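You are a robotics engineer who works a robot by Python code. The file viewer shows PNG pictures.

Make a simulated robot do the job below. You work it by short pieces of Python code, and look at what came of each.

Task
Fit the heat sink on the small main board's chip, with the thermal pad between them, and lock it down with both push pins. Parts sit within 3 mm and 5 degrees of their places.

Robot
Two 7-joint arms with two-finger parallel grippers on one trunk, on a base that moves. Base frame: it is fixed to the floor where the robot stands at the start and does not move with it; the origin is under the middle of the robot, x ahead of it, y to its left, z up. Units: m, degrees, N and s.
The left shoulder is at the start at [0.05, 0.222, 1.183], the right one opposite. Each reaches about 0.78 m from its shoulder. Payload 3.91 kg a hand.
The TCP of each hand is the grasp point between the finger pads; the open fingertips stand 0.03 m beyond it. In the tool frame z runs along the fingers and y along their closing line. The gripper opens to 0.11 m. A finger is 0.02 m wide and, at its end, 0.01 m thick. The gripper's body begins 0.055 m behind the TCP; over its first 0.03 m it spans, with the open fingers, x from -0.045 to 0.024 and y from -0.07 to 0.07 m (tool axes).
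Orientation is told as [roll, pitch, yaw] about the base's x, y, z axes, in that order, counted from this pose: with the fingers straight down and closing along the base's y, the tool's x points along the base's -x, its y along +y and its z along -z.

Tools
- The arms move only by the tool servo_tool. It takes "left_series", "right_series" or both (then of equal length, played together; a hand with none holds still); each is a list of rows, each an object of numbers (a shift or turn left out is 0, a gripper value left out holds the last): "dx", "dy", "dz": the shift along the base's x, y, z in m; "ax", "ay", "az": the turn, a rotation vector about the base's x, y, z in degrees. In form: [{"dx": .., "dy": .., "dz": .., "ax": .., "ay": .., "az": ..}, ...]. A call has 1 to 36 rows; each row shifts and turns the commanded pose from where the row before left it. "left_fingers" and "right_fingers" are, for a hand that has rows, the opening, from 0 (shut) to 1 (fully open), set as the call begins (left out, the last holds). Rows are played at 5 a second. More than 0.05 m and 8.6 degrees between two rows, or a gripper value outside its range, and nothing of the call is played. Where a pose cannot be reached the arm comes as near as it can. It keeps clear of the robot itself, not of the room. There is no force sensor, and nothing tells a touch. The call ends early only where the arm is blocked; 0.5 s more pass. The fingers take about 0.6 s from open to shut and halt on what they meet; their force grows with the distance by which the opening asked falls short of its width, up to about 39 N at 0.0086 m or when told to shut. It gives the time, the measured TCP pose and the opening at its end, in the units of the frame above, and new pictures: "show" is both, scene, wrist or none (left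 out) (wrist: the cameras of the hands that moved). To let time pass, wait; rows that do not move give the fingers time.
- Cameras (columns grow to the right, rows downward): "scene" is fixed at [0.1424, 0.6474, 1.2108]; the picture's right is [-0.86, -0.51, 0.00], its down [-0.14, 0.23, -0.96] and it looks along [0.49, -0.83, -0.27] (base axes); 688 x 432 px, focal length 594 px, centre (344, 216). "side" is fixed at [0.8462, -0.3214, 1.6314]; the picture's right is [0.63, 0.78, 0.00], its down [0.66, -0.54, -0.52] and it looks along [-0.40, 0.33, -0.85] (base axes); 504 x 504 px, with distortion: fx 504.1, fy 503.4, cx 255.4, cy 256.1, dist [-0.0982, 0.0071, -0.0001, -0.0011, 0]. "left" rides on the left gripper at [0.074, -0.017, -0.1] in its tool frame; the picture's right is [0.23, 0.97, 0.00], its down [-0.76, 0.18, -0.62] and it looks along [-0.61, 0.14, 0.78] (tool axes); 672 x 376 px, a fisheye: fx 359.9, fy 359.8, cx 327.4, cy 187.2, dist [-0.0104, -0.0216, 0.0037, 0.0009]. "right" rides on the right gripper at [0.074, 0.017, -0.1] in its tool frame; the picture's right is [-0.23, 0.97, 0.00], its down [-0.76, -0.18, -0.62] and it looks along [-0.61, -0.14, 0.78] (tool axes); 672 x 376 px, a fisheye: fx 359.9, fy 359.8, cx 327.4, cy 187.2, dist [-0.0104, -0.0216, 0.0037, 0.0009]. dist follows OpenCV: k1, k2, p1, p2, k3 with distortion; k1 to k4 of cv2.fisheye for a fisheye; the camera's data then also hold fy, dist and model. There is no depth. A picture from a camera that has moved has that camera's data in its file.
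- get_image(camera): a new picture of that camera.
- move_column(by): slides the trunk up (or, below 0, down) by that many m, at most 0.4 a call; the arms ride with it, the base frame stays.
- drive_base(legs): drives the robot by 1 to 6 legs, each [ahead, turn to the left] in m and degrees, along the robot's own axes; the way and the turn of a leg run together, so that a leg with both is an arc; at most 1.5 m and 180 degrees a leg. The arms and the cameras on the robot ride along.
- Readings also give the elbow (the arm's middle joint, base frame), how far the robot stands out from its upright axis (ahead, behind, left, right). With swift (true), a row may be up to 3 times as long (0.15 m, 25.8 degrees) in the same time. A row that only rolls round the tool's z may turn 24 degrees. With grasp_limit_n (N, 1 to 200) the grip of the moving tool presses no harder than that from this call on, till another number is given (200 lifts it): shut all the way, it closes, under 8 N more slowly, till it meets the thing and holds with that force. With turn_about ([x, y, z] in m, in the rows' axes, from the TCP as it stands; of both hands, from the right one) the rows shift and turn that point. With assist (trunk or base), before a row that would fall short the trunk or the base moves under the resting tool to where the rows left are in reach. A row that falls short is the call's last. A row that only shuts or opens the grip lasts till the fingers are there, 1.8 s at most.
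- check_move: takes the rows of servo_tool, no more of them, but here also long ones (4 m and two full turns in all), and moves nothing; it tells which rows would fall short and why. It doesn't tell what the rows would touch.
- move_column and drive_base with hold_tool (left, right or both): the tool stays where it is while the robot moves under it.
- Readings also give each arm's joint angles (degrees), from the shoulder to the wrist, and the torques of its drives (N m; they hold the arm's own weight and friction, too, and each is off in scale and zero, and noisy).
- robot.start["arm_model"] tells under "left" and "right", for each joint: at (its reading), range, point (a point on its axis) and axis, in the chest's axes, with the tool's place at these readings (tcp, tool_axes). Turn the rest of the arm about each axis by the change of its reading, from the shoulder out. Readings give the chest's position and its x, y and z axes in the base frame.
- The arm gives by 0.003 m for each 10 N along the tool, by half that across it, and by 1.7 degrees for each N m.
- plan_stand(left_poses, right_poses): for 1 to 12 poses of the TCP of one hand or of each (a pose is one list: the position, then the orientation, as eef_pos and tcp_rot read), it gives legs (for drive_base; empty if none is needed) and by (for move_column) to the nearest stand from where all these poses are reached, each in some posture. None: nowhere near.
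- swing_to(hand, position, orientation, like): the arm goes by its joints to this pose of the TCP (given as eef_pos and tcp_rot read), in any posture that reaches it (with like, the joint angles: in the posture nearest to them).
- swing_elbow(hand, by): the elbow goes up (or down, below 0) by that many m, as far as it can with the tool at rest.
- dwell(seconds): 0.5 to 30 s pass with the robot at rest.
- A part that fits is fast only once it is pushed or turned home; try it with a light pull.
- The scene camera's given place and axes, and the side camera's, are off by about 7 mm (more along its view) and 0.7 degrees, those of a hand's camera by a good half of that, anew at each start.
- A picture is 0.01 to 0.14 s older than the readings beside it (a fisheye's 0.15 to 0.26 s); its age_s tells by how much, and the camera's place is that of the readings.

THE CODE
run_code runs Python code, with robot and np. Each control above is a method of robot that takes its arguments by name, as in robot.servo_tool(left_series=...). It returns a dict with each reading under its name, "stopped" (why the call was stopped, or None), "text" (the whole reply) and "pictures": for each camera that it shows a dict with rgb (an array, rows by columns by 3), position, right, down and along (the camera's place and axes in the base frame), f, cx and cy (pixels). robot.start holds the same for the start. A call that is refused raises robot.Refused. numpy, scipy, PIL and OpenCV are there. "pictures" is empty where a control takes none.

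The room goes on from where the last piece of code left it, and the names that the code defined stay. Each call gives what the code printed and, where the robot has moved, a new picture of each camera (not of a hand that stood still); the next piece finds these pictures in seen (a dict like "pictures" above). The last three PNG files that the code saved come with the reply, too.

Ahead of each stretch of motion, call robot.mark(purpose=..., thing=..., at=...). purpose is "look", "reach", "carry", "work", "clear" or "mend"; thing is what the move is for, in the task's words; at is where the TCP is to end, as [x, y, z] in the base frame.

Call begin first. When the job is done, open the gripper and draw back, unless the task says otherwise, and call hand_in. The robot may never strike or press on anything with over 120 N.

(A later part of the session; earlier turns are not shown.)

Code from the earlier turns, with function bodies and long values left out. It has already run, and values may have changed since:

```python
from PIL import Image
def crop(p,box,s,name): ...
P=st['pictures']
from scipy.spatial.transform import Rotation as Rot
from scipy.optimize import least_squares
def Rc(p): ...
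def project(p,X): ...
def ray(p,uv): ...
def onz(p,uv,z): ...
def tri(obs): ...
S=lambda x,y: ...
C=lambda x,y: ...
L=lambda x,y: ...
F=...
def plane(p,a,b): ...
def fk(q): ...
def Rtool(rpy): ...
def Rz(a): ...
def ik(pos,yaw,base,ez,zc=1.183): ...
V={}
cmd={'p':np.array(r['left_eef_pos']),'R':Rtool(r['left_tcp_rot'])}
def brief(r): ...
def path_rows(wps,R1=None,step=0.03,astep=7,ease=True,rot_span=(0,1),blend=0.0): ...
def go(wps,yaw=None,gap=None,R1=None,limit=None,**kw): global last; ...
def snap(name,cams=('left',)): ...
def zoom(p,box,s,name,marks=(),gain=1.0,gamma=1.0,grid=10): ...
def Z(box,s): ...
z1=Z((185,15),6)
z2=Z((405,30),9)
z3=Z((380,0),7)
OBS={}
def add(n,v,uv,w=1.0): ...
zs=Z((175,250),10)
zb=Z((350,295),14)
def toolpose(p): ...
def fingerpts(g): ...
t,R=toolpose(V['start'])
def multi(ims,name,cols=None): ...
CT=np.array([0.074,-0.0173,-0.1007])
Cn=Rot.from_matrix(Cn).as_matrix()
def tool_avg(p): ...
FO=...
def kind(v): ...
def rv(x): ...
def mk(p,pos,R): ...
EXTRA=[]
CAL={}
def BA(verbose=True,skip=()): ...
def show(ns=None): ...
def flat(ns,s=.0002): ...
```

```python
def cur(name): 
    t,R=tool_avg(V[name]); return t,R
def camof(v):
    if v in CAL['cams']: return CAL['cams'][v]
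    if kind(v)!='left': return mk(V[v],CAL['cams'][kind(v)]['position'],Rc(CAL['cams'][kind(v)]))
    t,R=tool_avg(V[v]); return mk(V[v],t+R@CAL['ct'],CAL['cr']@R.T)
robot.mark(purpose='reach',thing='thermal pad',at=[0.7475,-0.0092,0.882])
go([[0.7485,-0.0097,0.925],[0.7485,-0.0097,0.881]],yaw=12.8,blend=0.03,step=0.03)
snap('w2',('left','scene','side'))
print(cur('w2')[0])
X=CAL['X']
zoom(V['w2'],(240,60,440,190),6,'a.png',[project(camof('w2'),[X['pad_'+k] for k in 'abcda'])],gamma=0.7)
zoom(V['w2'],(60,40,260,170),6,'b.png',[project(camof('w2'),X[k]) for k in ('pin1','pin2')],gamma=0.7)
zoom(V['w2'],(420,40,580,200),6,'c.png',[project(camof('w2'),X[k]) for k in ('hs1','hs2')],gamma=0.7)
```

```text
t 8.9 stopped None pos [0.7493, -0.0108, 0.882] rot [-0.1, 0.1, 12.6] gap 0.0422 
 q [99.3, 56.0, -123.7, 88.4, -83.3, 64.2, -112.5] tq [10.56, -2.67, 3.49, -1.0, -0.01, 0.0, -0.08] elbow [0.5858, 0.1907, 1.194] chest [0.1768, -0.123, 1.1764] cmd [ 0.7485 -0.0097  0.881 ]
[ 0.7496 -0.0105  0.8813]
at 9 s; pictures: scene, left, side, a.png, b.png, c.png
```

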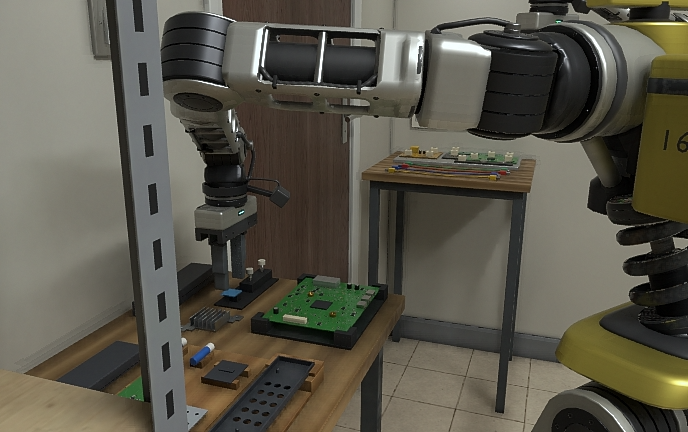

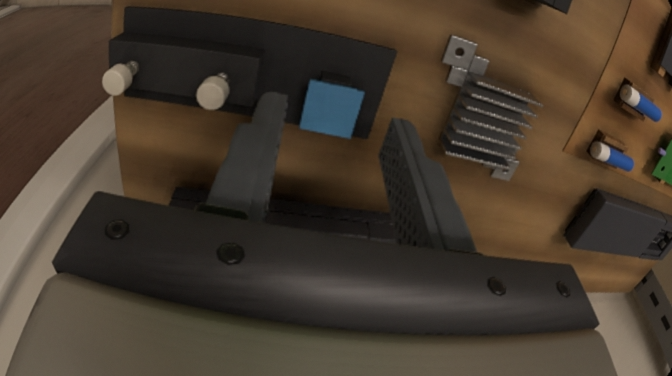

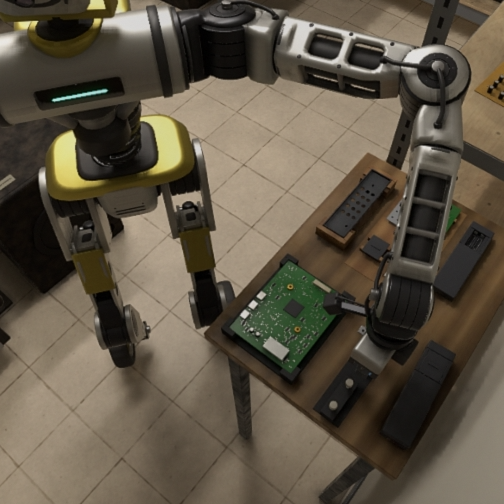

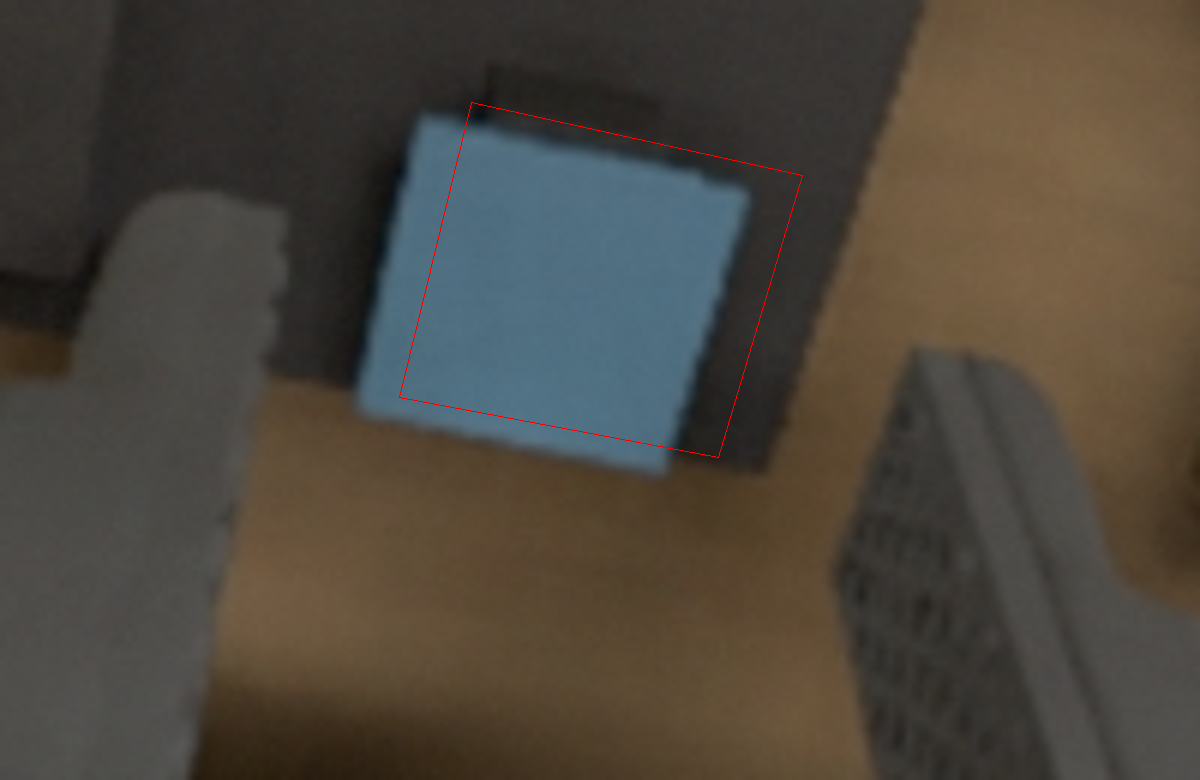

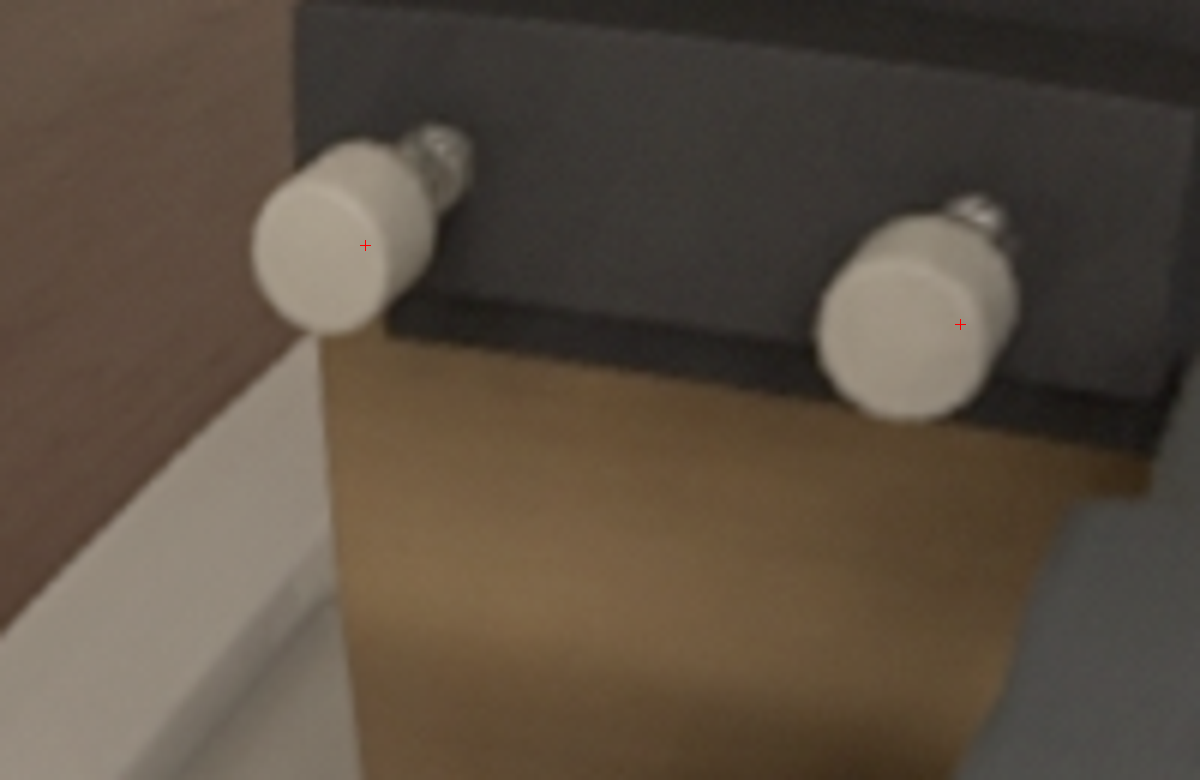

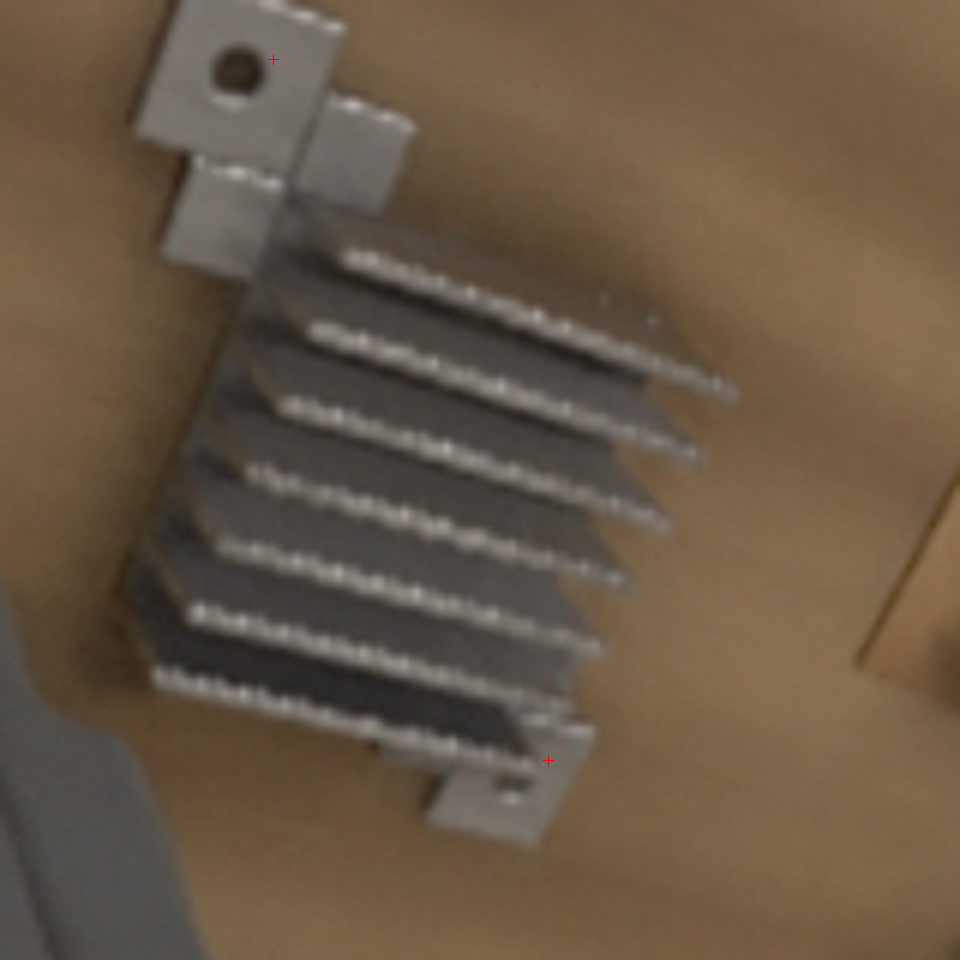

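```python
last=robot.dwell(seconds=1.0); brief(last)
snap('w2b',('left','scene','side'))
print(cur('w2b')[0],V['w2b']['position'],V['w2']['position'])
zoom(V['w2b'],(240,60,440,190),6,'a.png',[project(camof('w2b'),[X['pad_'+k] for k in 'abcda'])],gamma=0.7)
t,R=cur('w2b')
def fpts(g): return fingerpts(g+2*CAL['fp'][1])
zoom(V['w2b_scene'],(200,235,280,315),12,'b.png',[project(camof('w2b_scene'),t+f@R.T) for f in fpts(0.0422)],gamma=0.7)
```

```text
t 9.9 stopped None pos [0.7491, -0.0109, 0.8818] rot [-0.1, 0.1, 12.6] gap 0.0422 
 q [99.3, 56.0, -123.7, 88.4, -83.3, 64.2, -112.4] tq [10.84, -2.13, 4.5, -0.19, 0.02, 0.11, -0.06] elbow [0.5858, 0.1907, 1.194] chest [0.1768, -0.123, 1.1765] cmd [ 0.7485 -0.0097  0.881 ]
[ 0.7494 -0.0107  0.8811] [ 0.6814 -0.0432  0.9812] [ 0.6816 -0.0431  0.9814]
at 10 s; pictures: scene, side, a.png, b.png
```

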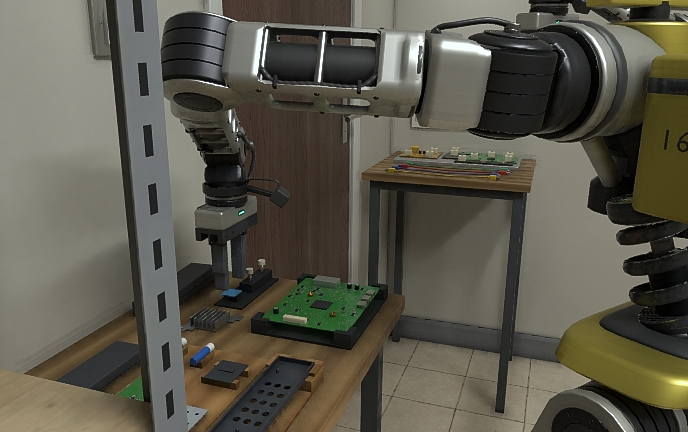

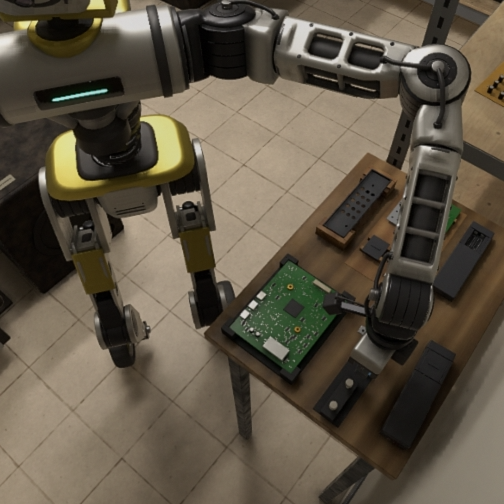

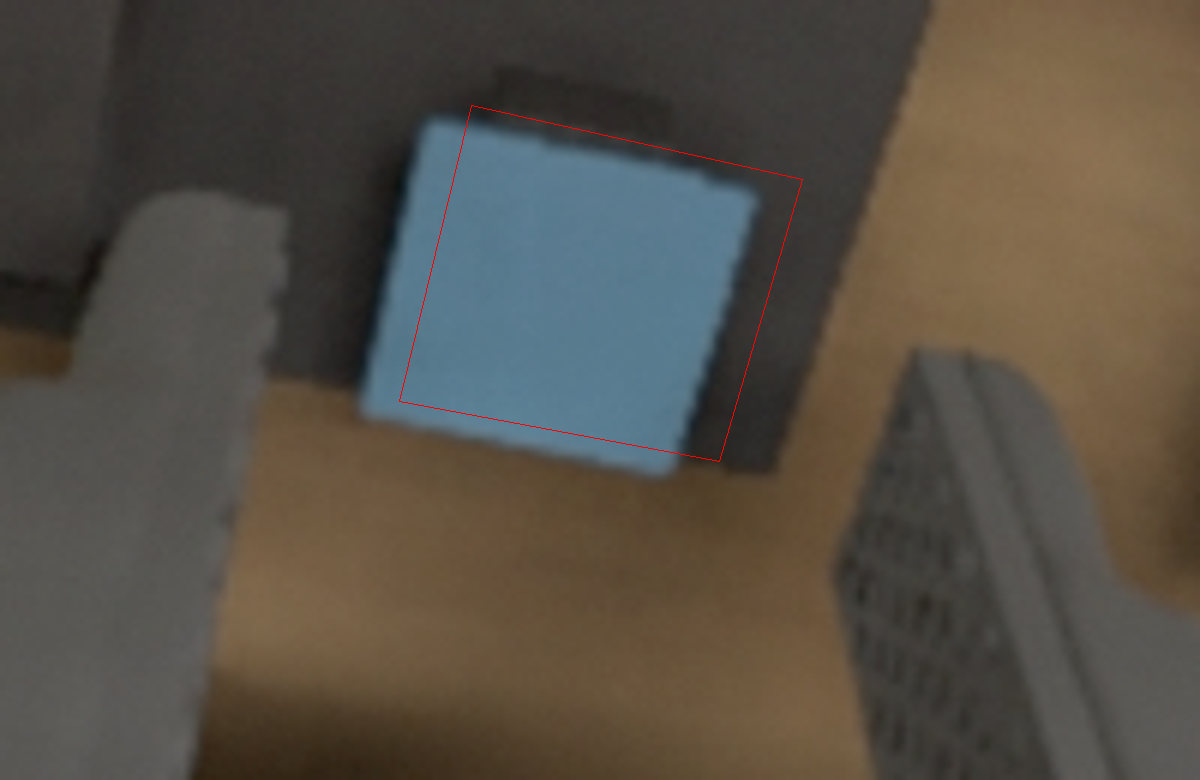

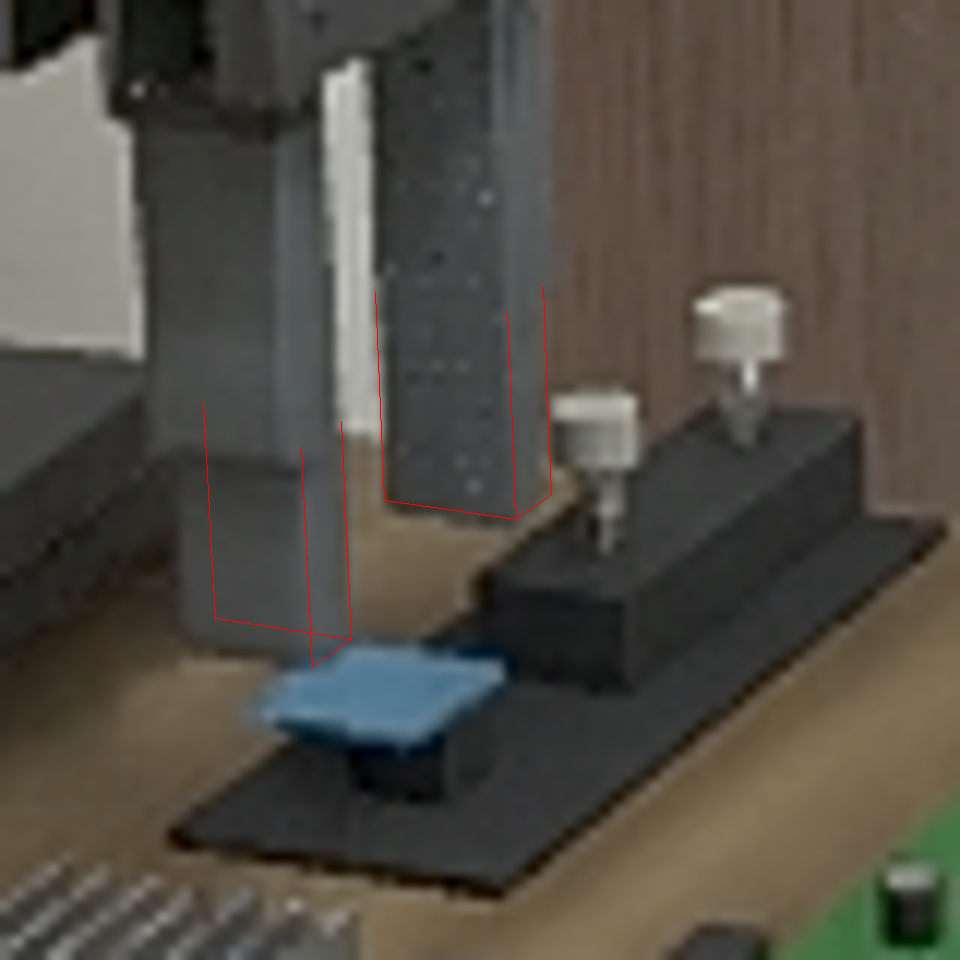

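```python
import inspect
LOOSE={'w1':8,'drive':5}
V['w1t']=V['w1']
FO=[(a,'w1t' if a=='w1_scene' else b,c,d,e) for a,b,c,d,e in FO]
FO+=[('w2b_scene','w2b',1,-1,Z((200,235),12)(518,522)),('w2b_scene','w2b',-1,-1,Z((200,235),12)(388,506))]
def BA(verbose=True,skip=()):
    names=[k for k in OBS if k not in skip]
    hv=sorted({v for k in names for v in OBS[k] if kind(v)=='left'}|{f[1] for f in FO})
    T0={v:tool_avg(V[v]) for v in hv}; ls=np.array([LOOSE.get(v,1.) for v in hv])[:,None]
    X0=np.array([CAL['X'][k] if k in CAL['X'] else tri([(camof(v),uv) for v,(uv,w) in OBS[k].items()])[0] for k in names])
    def unpack(x):
        c=x[:18].reshape(3,6);fp=x[18:21];d=x[21:21+6*len(hv)].reshape(-1,6);X=X0+x[21+6*len(hv):].reshape(-1,3)
        dR=Rot.from_rotvec(d[:,3:]).as_matrix()
        T={v:(T0[v][0]+d[i,:3],dR[i]@T0[v][1]) for i,v in enumerate(hv)}
        cams={}
        ct=CT+c[0,:3];cr=rv(c[0,3:])@Cn
        for v in hv: cams[v]=mk(V[v],T[v][0]+T[v][1]@ct,cr@T[v][1].T)
        for i,k in ((1,'scene'),(2,'side')): cams[k]=mk(P[k],P[k]['position']+c[i,:3],rv(c[i,3:])@Rc(P[k]))
        return c,fp,d,X,T,cams,ct,cr
    byv={}
    for i,k in enumerate(names):
        for v,(uv,w) in OBS[k].items(): byv.setdefault(v,[]).append((i,uv,w))
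    byv={v:(np.array([a[0] for a in l]),np.array([a[1] for a in l]),np.array([a[2] for a in l])) for v,l in byv.items()}
    def f(x,rep=False):
        c,fp,d,X,T,cams,ct,cr=unpack(x); g=lambda v:cams[v] if kind(v)=='left' else cams[kind(v)]
        r=[c[0,:3]/.003,c[0,3:]/.007,c[1:,:3].ravel()/.006,c[1:,3:].ravel()/.012,fp/[.0007,.0007,.0007],(d[:,:3]/ls).ravel()/.0004,(d[:,3:]/ls**.5).ravel()/.0012]
        for v,(i,uv,w) in byv.items():
            e=project(g(v),X[i])-uv; r.append((e*w[:,None]).ravel()/0.35)
            if rep: print(v,'rms %.2f'%np.sqrt((e**2).mean()),'worst',names[i[np.argmax(np.abs(e).max(1))]],np.abs(e).max().round(2))
        for cv,tv,sx,sy,uv in FO:
            gp=V[tv]['read']['left_finger_gap']
            q=np.array([sx*(.01+fp[0]),sy*(gp/2+fp[1]),.03+fp[2]]); e=project(g(cv),T[tv][0]+T[tv][1]@q)[0]-uv
            r.append(e/0.5)
            if rep and np.abs(e).max()>0.7: print('finger',cv,sx,sy,e.round(2))
        XD=dict(zip(names,X))
        for fn in EXTRA: r.append(np.atleast_1d(fn(XD)))
        return np.concatenate(r)
    s=least_squares(f,np.zeros(21+6*len(hv)+3*len(names)),x_scale=1e-3,loss='soft_l1',f_scale=2,max_nfev=25,ftol=1e-5)
    c,fp,d,X,T,cams,ct,cr=unpack(s.x)
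    cov=np.linalg.inv(s.jac.T@s.jac); sd=np.sqrt(np.diag(cov))
    CAL.update(ct=ct,cr=cr,cams=cams,T=T,X=dict(zip(names,X)),fp=fp,sd=dict(zip(names,sd[21+6*len(hv):].reshape(-1,3))))
    if verbose:
        f(s.x,True); print('cam mm',c[:,:3]*1e3,'deg',np.degrees(c[:,3:]),'sd',sd[:3]*1e3,np.degrees(sd[3:6]),'fp',fp*1e3)
        for i,v in enumerate(hv): print(v,'dT',(d[i,:3]*1e3).round(2),np.degrees(d[i,3:]).round(2),'T',T[v][0])
def snap(name,cams=('left',),wait=0.6):
    global last
    if wait: last=robot.dwell(seconds=wait)
    for c in cams:
        g=robot.get_image(camera=c); p=dict(g['pictures'][c]); p['cmd']=(cmd['p'].copy(),cmd['R'].copy()); p['read']=g
        V[name if c=='left' else name+'_'+c]=p
    if 'left' in cams: print(name,'tool',cur(name)[0],'minus cmd',((cur(name)[0]-cmd['p'])*1e3).round(1),'rot',g['left_tcp_rot'],'gap',g['left_finger_gap'])
za=Z((240,60),6)
for n,a in zip('abcd',[(426,116),(760,192),(676,478),(359,414)]): add('pad_'+n,'w2b',za(*a))
add('pl2','w2b',za(776,473))
zoom(V['w2b'],(90,0,260,120),7,'a.png',gamma=0.7)
zoom(V['w2b'],(370,20,560,190),6,'b.png',gamma=0.7)
```

```text
at 10 s; pictures: a.png, b.png
```

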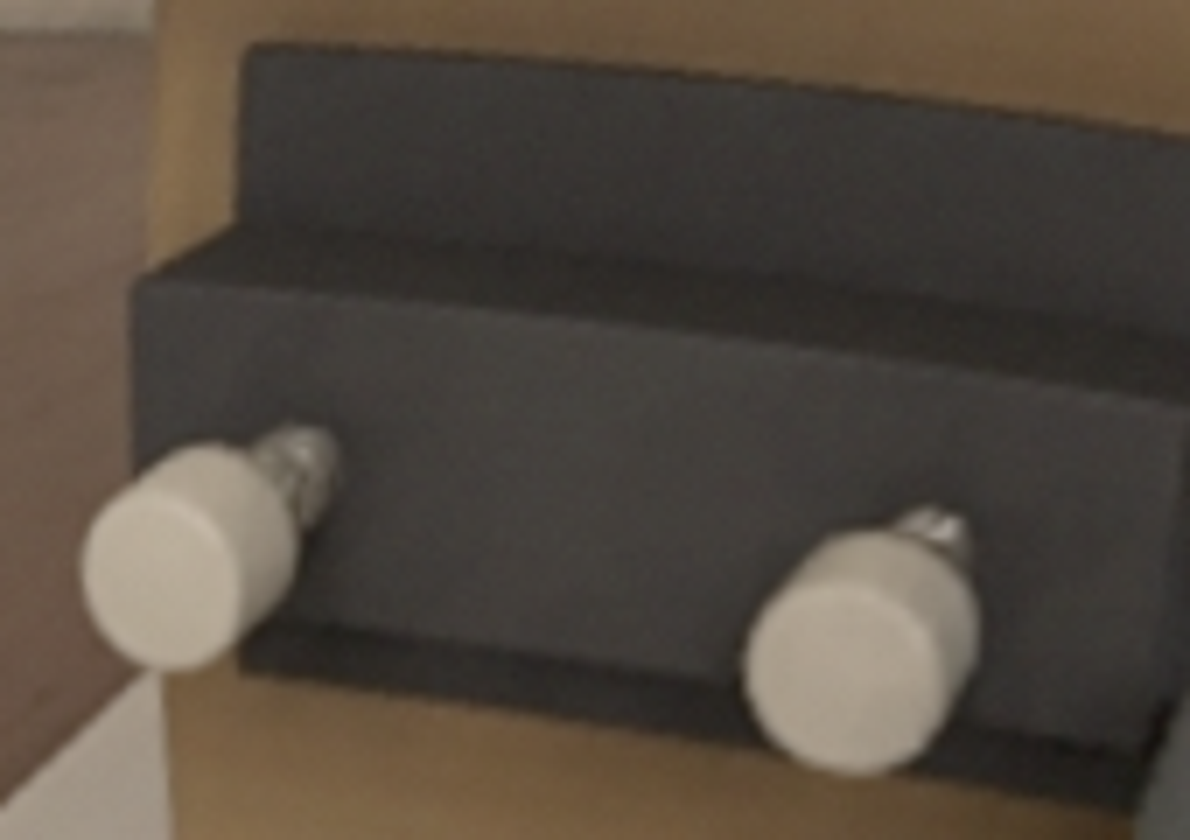

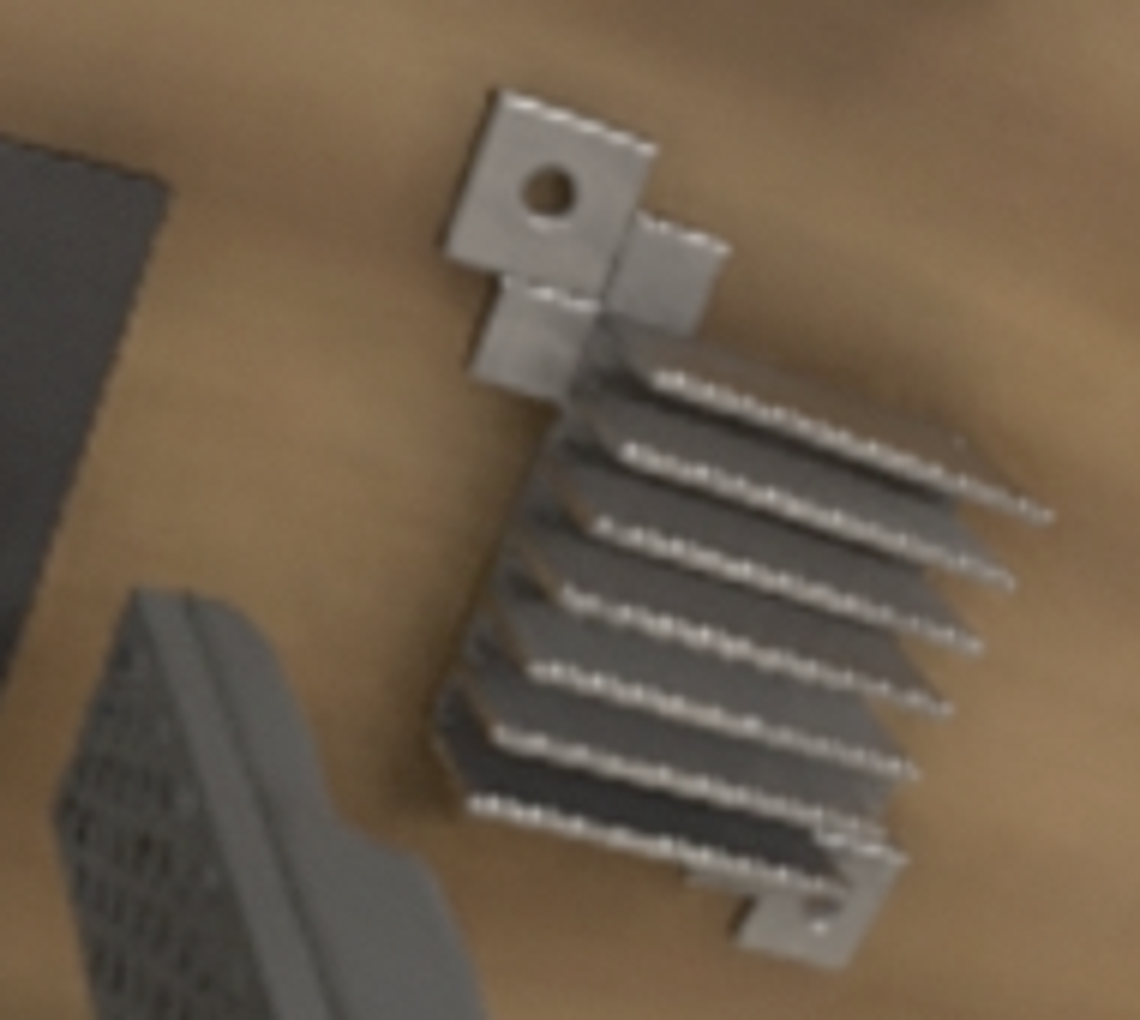

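```python
za=Z((90,0),7); zc=Z((370,20),6)
add('pin1','w2b',za(843,672));add('pin2','w2b',za(162,575));add('pl3','w2b',za(246,44))
add('pl1','w2b',zc(172,187));add('hs1','w2b',zc(549,193));add('hs2','w2b',zc(821,910),0.5)
for n,a,b in [('fin_a',(652,374),(318,368)),('fin_b',(1054,518),(768,497)),('fin_d',(468,802),(175,805))]:
    add(n,'w2b',zc(*a),.7);add(n,'w1',z2(*b),.7)
add('fin_a','scene',zs(548,612),.5);add('fin_b','scene',zs(402,715),.5);add('fin_d','scene',zs(305,568),.5)
add('fin_b','side',zb(458,200),.5)
EXTRA.append(flat(['fin_a','fin_b','fin_d']))
BA();show()
X=CAL['X']; t,R=CAL['T']['w2b']
pc=np.mean([X['pad_'+k] for k in 'abcd'],0); print('pad',pc,'minus tool',pc-t,[R.T@(X['pad_'+k]-t) for k in 'abcd'])
```

```text
side rms 0.37 worst bc2 1.35
scene rms 0.39 worst fin_a 1.02
start rms 0.20 worst chipc3 0.53
w1 rms 0.26 worst pl1 0.67
drive rms 0.19 worst pad_d 0.45
w2b rms 0.26 worst hs2 0.88
finger drive 1 -1 [ 0.3  -0.72]
finger w1 1 -1 [-0.31  0.74]
cam mm [[-5.227  -2.0551 -0.3991]
 [-2.0006  0.3761 -3.2959]
 [-1.769   0.2597  2.7982]] deg [[-0.2073  0.0435 -0.2467]
 [-0.093   0.4122  0.5738]
 [ 0.4816  0.1937 -0.3986]] sd [0.4096 0.3491 0.8243] [0.1395 0.1154 0.0909] fp [-0.4258  0.618   0.0157]
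drive dT [-0.27  1.63 -0.37] [ 0.04  0.01 -0.02] T [ 0.7118 -0.1721  1.1126]
start dT [-0.01  0.01 -0.04] [ 0.01  0.   -0.02] T [0.5038 0.1858 1.1141]
w1 dT [ 0.64 -4.19  3.42] [ 0.2   0.02 -0.83] T [ 0.7282 -0.0329  0.9705]
w1t dT [-0.    0.02 -0.07] [ 0.  0. -0.] T [ 0.7276 -0.0287  0.967 ]
w2b dT [ 0.03 -0.04  0.08] [-0.04 -0.    0.08] T [ 0.7495 -0.0107  0.8812]
holeA [ 0.5612 -0.0161  0.8429] [0.6 0.7 1. ]
holeB [ 0.6299 -0.0604  0.8429] [0.7 0.8 1. ]
chip [ 0.5953 -0.0379  0.8408] [0.7 0.7 1. ]
pin1 [ 0.754  -0.0624  0.8579] [0.5 0.4 0.9]
pin2 [ 0.7635 -0.1058  0.8579] [0.5 0.5 0.9]
hs1 [0.6995 0.0321 0.8219] [0.5 0.5 0.9]
hs2 [0.7425 0.1017 0.8219] [0.5 0.6 1. ]
chipc1 [ 0.5803 -0.0273  0.8408] [0.7 0.8 1. ]
chipc2 [ 0.6058 -0.0226  0.8407] [0.7 0.7 1. ]
chipc3 [ 0.6106 -0.0483  0.8408] [0.7 0.8 1. ]
chipc4 [ 0.5854 -0.0534  0.8409] [0.7 0.8 1. ]
bc1 [0.5179 0.019  0.8405] [0.7 0.7 1.1]
bc3 [ 0.6791 -0.1191  0.8399] [0.7 0.8 1.1]
bc4 [ 0.5532 -0.1456  0.84  ] [0.7 1.  1.1]
bc2 [0.6421 0.0451 0.8405] [0.9 1.  1. ]
pad_a [ 0.7406 -0.0267  0.8351] [0.5 0.4 1. ]
pad_b [ 0.7354 -0.002   0.8351] [0.5 0.4 1. ]
pad_c [0.7599 0.0037 0.8352] [0.5 0.4 1. ]
pad_d [ 0.7655 -0.0213  0.8351] [0.5 0.4 1. ]
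pl1 [0.7146 0.005  0.8213] [0.5 0.4 1. ]
pl2 [0.7625 0.0157 0.8217] [0.5 0.4 1. ]
pl3 [ 0.7428 -0.1255  0.8217] [0.5 0.6 1. ]
fin_a [0.7061 0.0415 0.8348] [0.5 0.5 1. ]
fin_b [0.6961 0.0827 0.8349] [0.5 0.7 1. ]
fin_d [0.7455 0.0512 0.8348] [0.5 0.6 1. ]
pad [ 0.7503 -0.0116  0.8351] minus tool [ 0.0009 -0.0009 -0.046 ] [array([ 0.0121, -0.0135,  0.0461]), array([0.0118, 0.0116, 0.046 ]), array([-0.0134,  0.0119,  0.046 ]), array([-0.0134, -0.0137,  0.046 ])]
at 10 s; pictures: none, as the robot has not moved
```

```python
robot.mark(purpose='reach',thing='thermal pad',at=[0.7503,-0.0116,0.862])
go(cmd['p']+[0.0008,-0.0009,-0.0192],yaw=12.9,step=0.012)
snap('w3',('left','scene','side'))
t,R=cur('w3')
zoom(V['w3'],(250,70,420,190),7,'a.png',[project(camof('w3'),[X['pad_'+k] for k in 'abcda'])],gamma=0.7)
zoom(V['w3_scene'],(200,255,280,315),14,'b.png',[project(camof('w3_scene'),t+f@R.T) for f in fpts(0.0422)],gamma=0.7)
```

```text
t 10.8 stopped None pos [0.7494, -0.0114, 0.8624] rot [-0.1, 0.1, 12.6] gap 0.0422 
 q [96.3, 54.4, -124.4, 86.4, -83.6, 61.0, -112.6] tq [10.01, -1.86, 4.38, -0.05, 0.02, 0.06, -0.06] elbow [0.5886, 0.1863, 1.1906] chest [0.1779, -0.1228, 1.1823] cmd [ 0.7493 -0.0106  0.8618]
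Traceback (most recent call last):
  File "code13", line 52, in snap
    if 'left' in cams: print(name,'tool',cur(name)[0],'minus cmd',((cur(name)[0]-cmd['p'])*1e3).round(1),'rot',g['left_tcp_rot'],'gap',g['left_finger_gap'])
                                         ~~~^^^^^^
  File "code11", line 3, in cur
    t,R=tool_avg(V[name]); return t,R
        ~~~~~~~~^^^^^^^^^
  File "code10", line 6, in tool_avg
    t,R=toolpose(p)
        ~~~~~~~~^^^
  File "code8", line 25, in toolpose
    r=p['read']; return np.array(r['left_eef_pos']),Rtool(r['left_tcp_rot'])
                                 ~^^^^^^^^^^^^^^^^
KeyError: 'left_eef_pos'
at 11 s; pictures: scene, left, side
```

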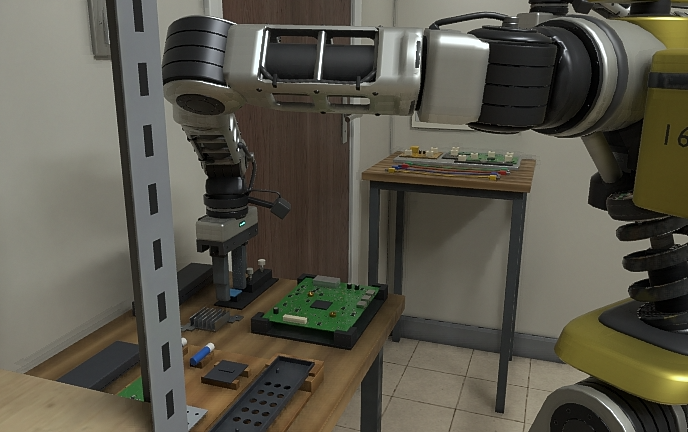

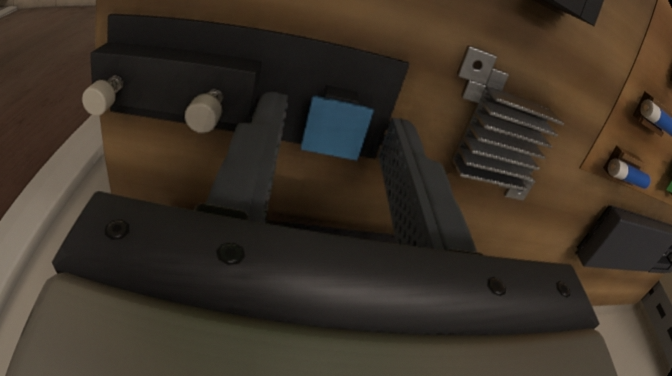

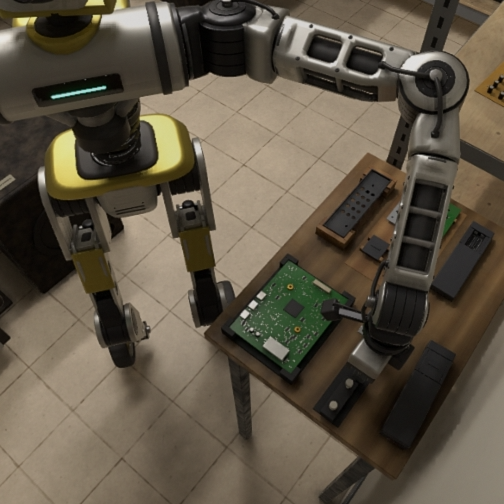

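```python
def snap(name,cams=('left',),wait=0.6):
    global last
    if wait: last=robot.dwell(seconds=wait)
    for c in cams:
        g=robot.get_image(camera=c); p=dict(g['pictures'][c]); p['cmd']=(cmd['p'].copy(),cmd['R'].copy()); p['read']=last
        V[name if c=='left' else name+'_'+c]=p
    if 'left' in cams: print(name,'tool',cur(name)[0],'minus cmd',((cur(name)[0]-cmd['p'])*1e3).round(1),'rot',last['left_tcp_rot'],'gap',last['left_finger_gap'])
snap('w3',('left','scene','side'),wait=0)
t,R=cur('w3')
zoom(V['w3'],(250,70,420,190),7,'a.png',[project(camof('w3'),[X['pad_'+k] for k in 'abcda'])],gamma=0.7)
zoom(V['w3_scene'],(200,255,280,315),14,'b.png',[project(camof('w3_scene'),t+f@R.T) for f in fpts(0.0422)],gamma=0.7)
zoom(V['w3'],(70,0,580,210),2.8,'c.png',[project(camof('w3'),X[k]) for k in ('pin1','pin2','hs1','hs2','pl1','pl2','pl3','fin_a','fin_b','fin_d')],gamma=0.7)
```

```text
w3 tool [ 0.7493 -0.0115  0.8626] minus cmd [-0.  -0.9  0.8] rot [-0.1, 0.1, 12.6] gap 0.0422
at 11 s; pictures: a.png, b.png, c.png
```

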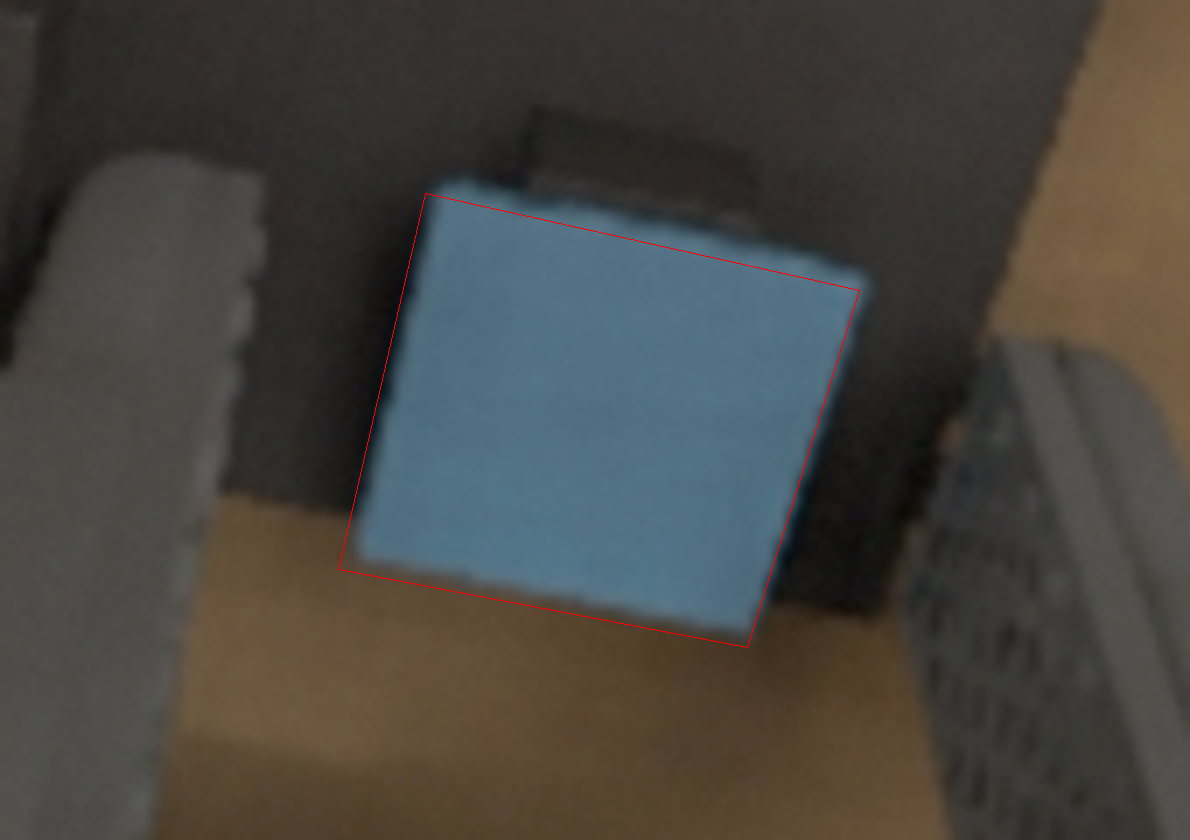

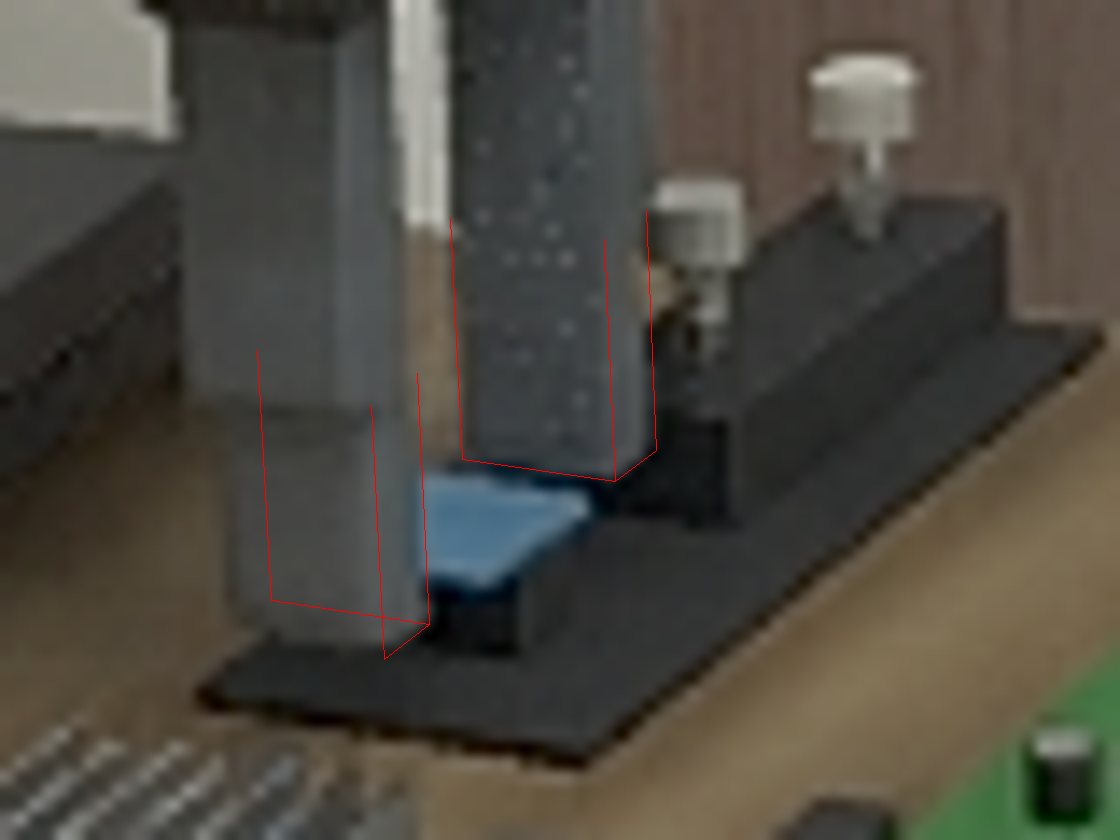

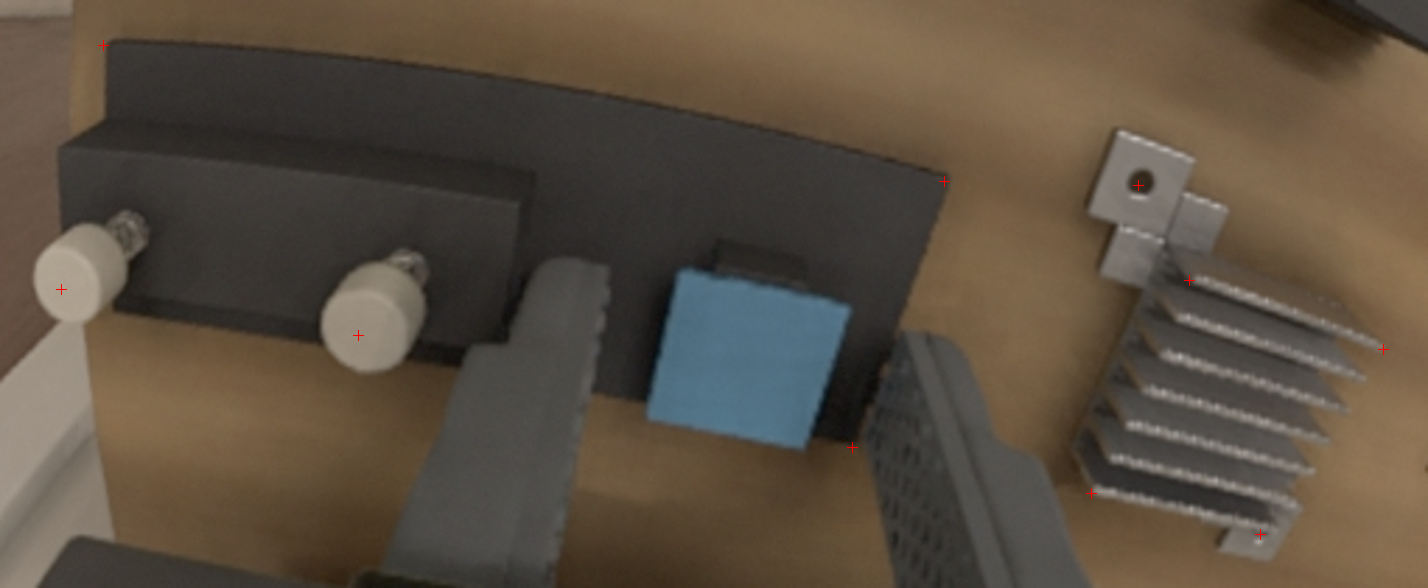

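```python
za=Z((250,70),7)
for n,a in zip('abcd',[(441,178),(872,277),(750,632),(356,556)]): add('pad_'+n,'w3',za(*a))
zc=Z((70,0),2.8)
for n,a in dict(pin1=(364,330),pin2=(66,284),hs1=(1141,183),pl1=(949,177),pl3=(108,40),fin_a=(1193,275),fin_b=(1386,346),fin_d=(1096,490)).items(): add(n,'w3',zc(*a),0.7)
FO+=[('w3_scene','w3',1,-1,Z((200,255),14)(613,482)),('w3_scene','w3',-1,-1,Z((200,255),14)(464,461))]
BA();show(['pad_a','pad_b','pad_c','pad_d','chip','holeA','holeB'])
X=CAL['X']; t,R=CAL['T']['w3']
print([R.T@(X['pad_'+k]-t) for k in 'abcd'])
```

```text
side rms 0.37 worst bc2 1.33
scene rms 0.39 worst fin_a 1.04
start rms 0.20 worst chipc3 0.53
w1 rms 0.28 worst pad_c 0.7
drive rms 0.18 worst pad_d 0.5
w2b rms 0.29 worst hs2 0.87
w3 rms 0.24 worst pad_c 0.75
finger drive 1 -1 [ 0.35 -0.77]
cam mm [[-5.2725 -2.1328 -0.6545]
 [-1.9855  0.4347 -3.2526]
 [-1.7478  0.6067  2.0532]] deg [[-0.2583  0.0135 -0.2548]
 [-0.0948  0.4034  0.621 ]
 [ 0.4472  0.2131 -0.4106]] sd [0.3923 0.3362 0.8156] [0.1337 0.1106 0.09  ] fp [-0.4138  0.676   0.0196]
drive dT [-0.31  1.78 -0.89] [ 0.02  0.02 -0.01] T [ 0.7118 -0.1719  1.1121]
start dT [-0.02  0.02 -0.04] [ 0.01  0.01 -0.02] T [0.5038 0.1858 1.1141]
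w1 dT [ 0.43 -3.96  3.12] [ 0.19  0.04 -0.84] T [ 0.728  -0.0327  0.9702]
w1t dT [-0.04 -0.   -0.1 ] [ 0.  0. -0.] T [ 0.7275 -0.0287  0.967 ]
w2b dT [-0.32  0.16 -0.16] [-0.04  0.01  0.07] T [ 0.7491 -0.0105  0.8809]
w3 dT [ 0.43 -0.2   0.31] [ 0.   -0.01  0.  ] T [ 0.7497 -0.0117  0.8629]
pad_a [ 0.7401 -0.0264  0.835 ] [0.4 0.3 0.9]
pad_b [ 0.7349 -0.0018  0.835 ] [0.4 0.3 0.9]
pad_c [0.7595 0.0037 0.835 ] [0.4 0.4 0.9]
pad_d [ 0.765 -0.021  0.835] [0.5 0.3 0.9]
chip [ 0.5949 -0.0378  0.8409] [0.6 0.7 0.9]
holeA [ 0.5609 -0.016   0.843 ] [0.6 0.7 1. ]
holeB [ 0.6296 -0.0602  0.843 ] [0.7 0.7 1. ]
[array([ 0.0125, -0.0122,  0.0279]), array([0.0122, 0.0129, 0.0279]), array([-0.013 ,  0.013 ,  0.0278]), array([-0.013 , -0.0123,  0.0279])]
at 11 s; pictures: none, as the robot has not moved
```

```python
def grip(gap,limit=None,d=(0,0,0),n=1):
    global last
    a={} if limit is None else dict(grasp_limit_n=limit)
    rows=[dict(dx=float(d[0]),dy=float(d[1]),dz=float(d[2]))]+[dict(dx=0)]*(n-1)
    last=robot.servo_tool(left_series=rows,left_fingers=gap/0.11,**a); cmd['p']=cmd['p']+d; brief(last)
grip(0,limit=8,d=(0,0,-0.001),n=5)
snap('g1',('left','scene'))
zoom(V['g1'],(250,70,420,190),7,'a.png',gamma=0.7)
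zoom(V['g1_scene'],(200,255,280,315),14,'b.png',gamma=0.7)
```

```text
t 12.8 stopped None pos [0.751, -0.0112, 0.8629] rot [-0.2, 0.0, 13.2] gap 0.0249 
 q [96.1, 54.3, -124.4, 86.3, -83.6, 60.9, -112.1] tq [10.61, -1.59, 4.37, 0.07, -0.06, 0.12, -0.05] elbow [0.5886, 0.1849, 1.1923] chest [0.1779, -0.1228, 1.1823] cmd [ 0.7493 -0.0106  0.8608]
g1 tool [ 0.7508 -0.0125  0.8623] minus cmd [ 1.5 -1.9  1.5] rot [-0.2, 0.0, 13.2] gap 0.0245
at 13 s; pictures: scene, left, side, a.png, b.png
```

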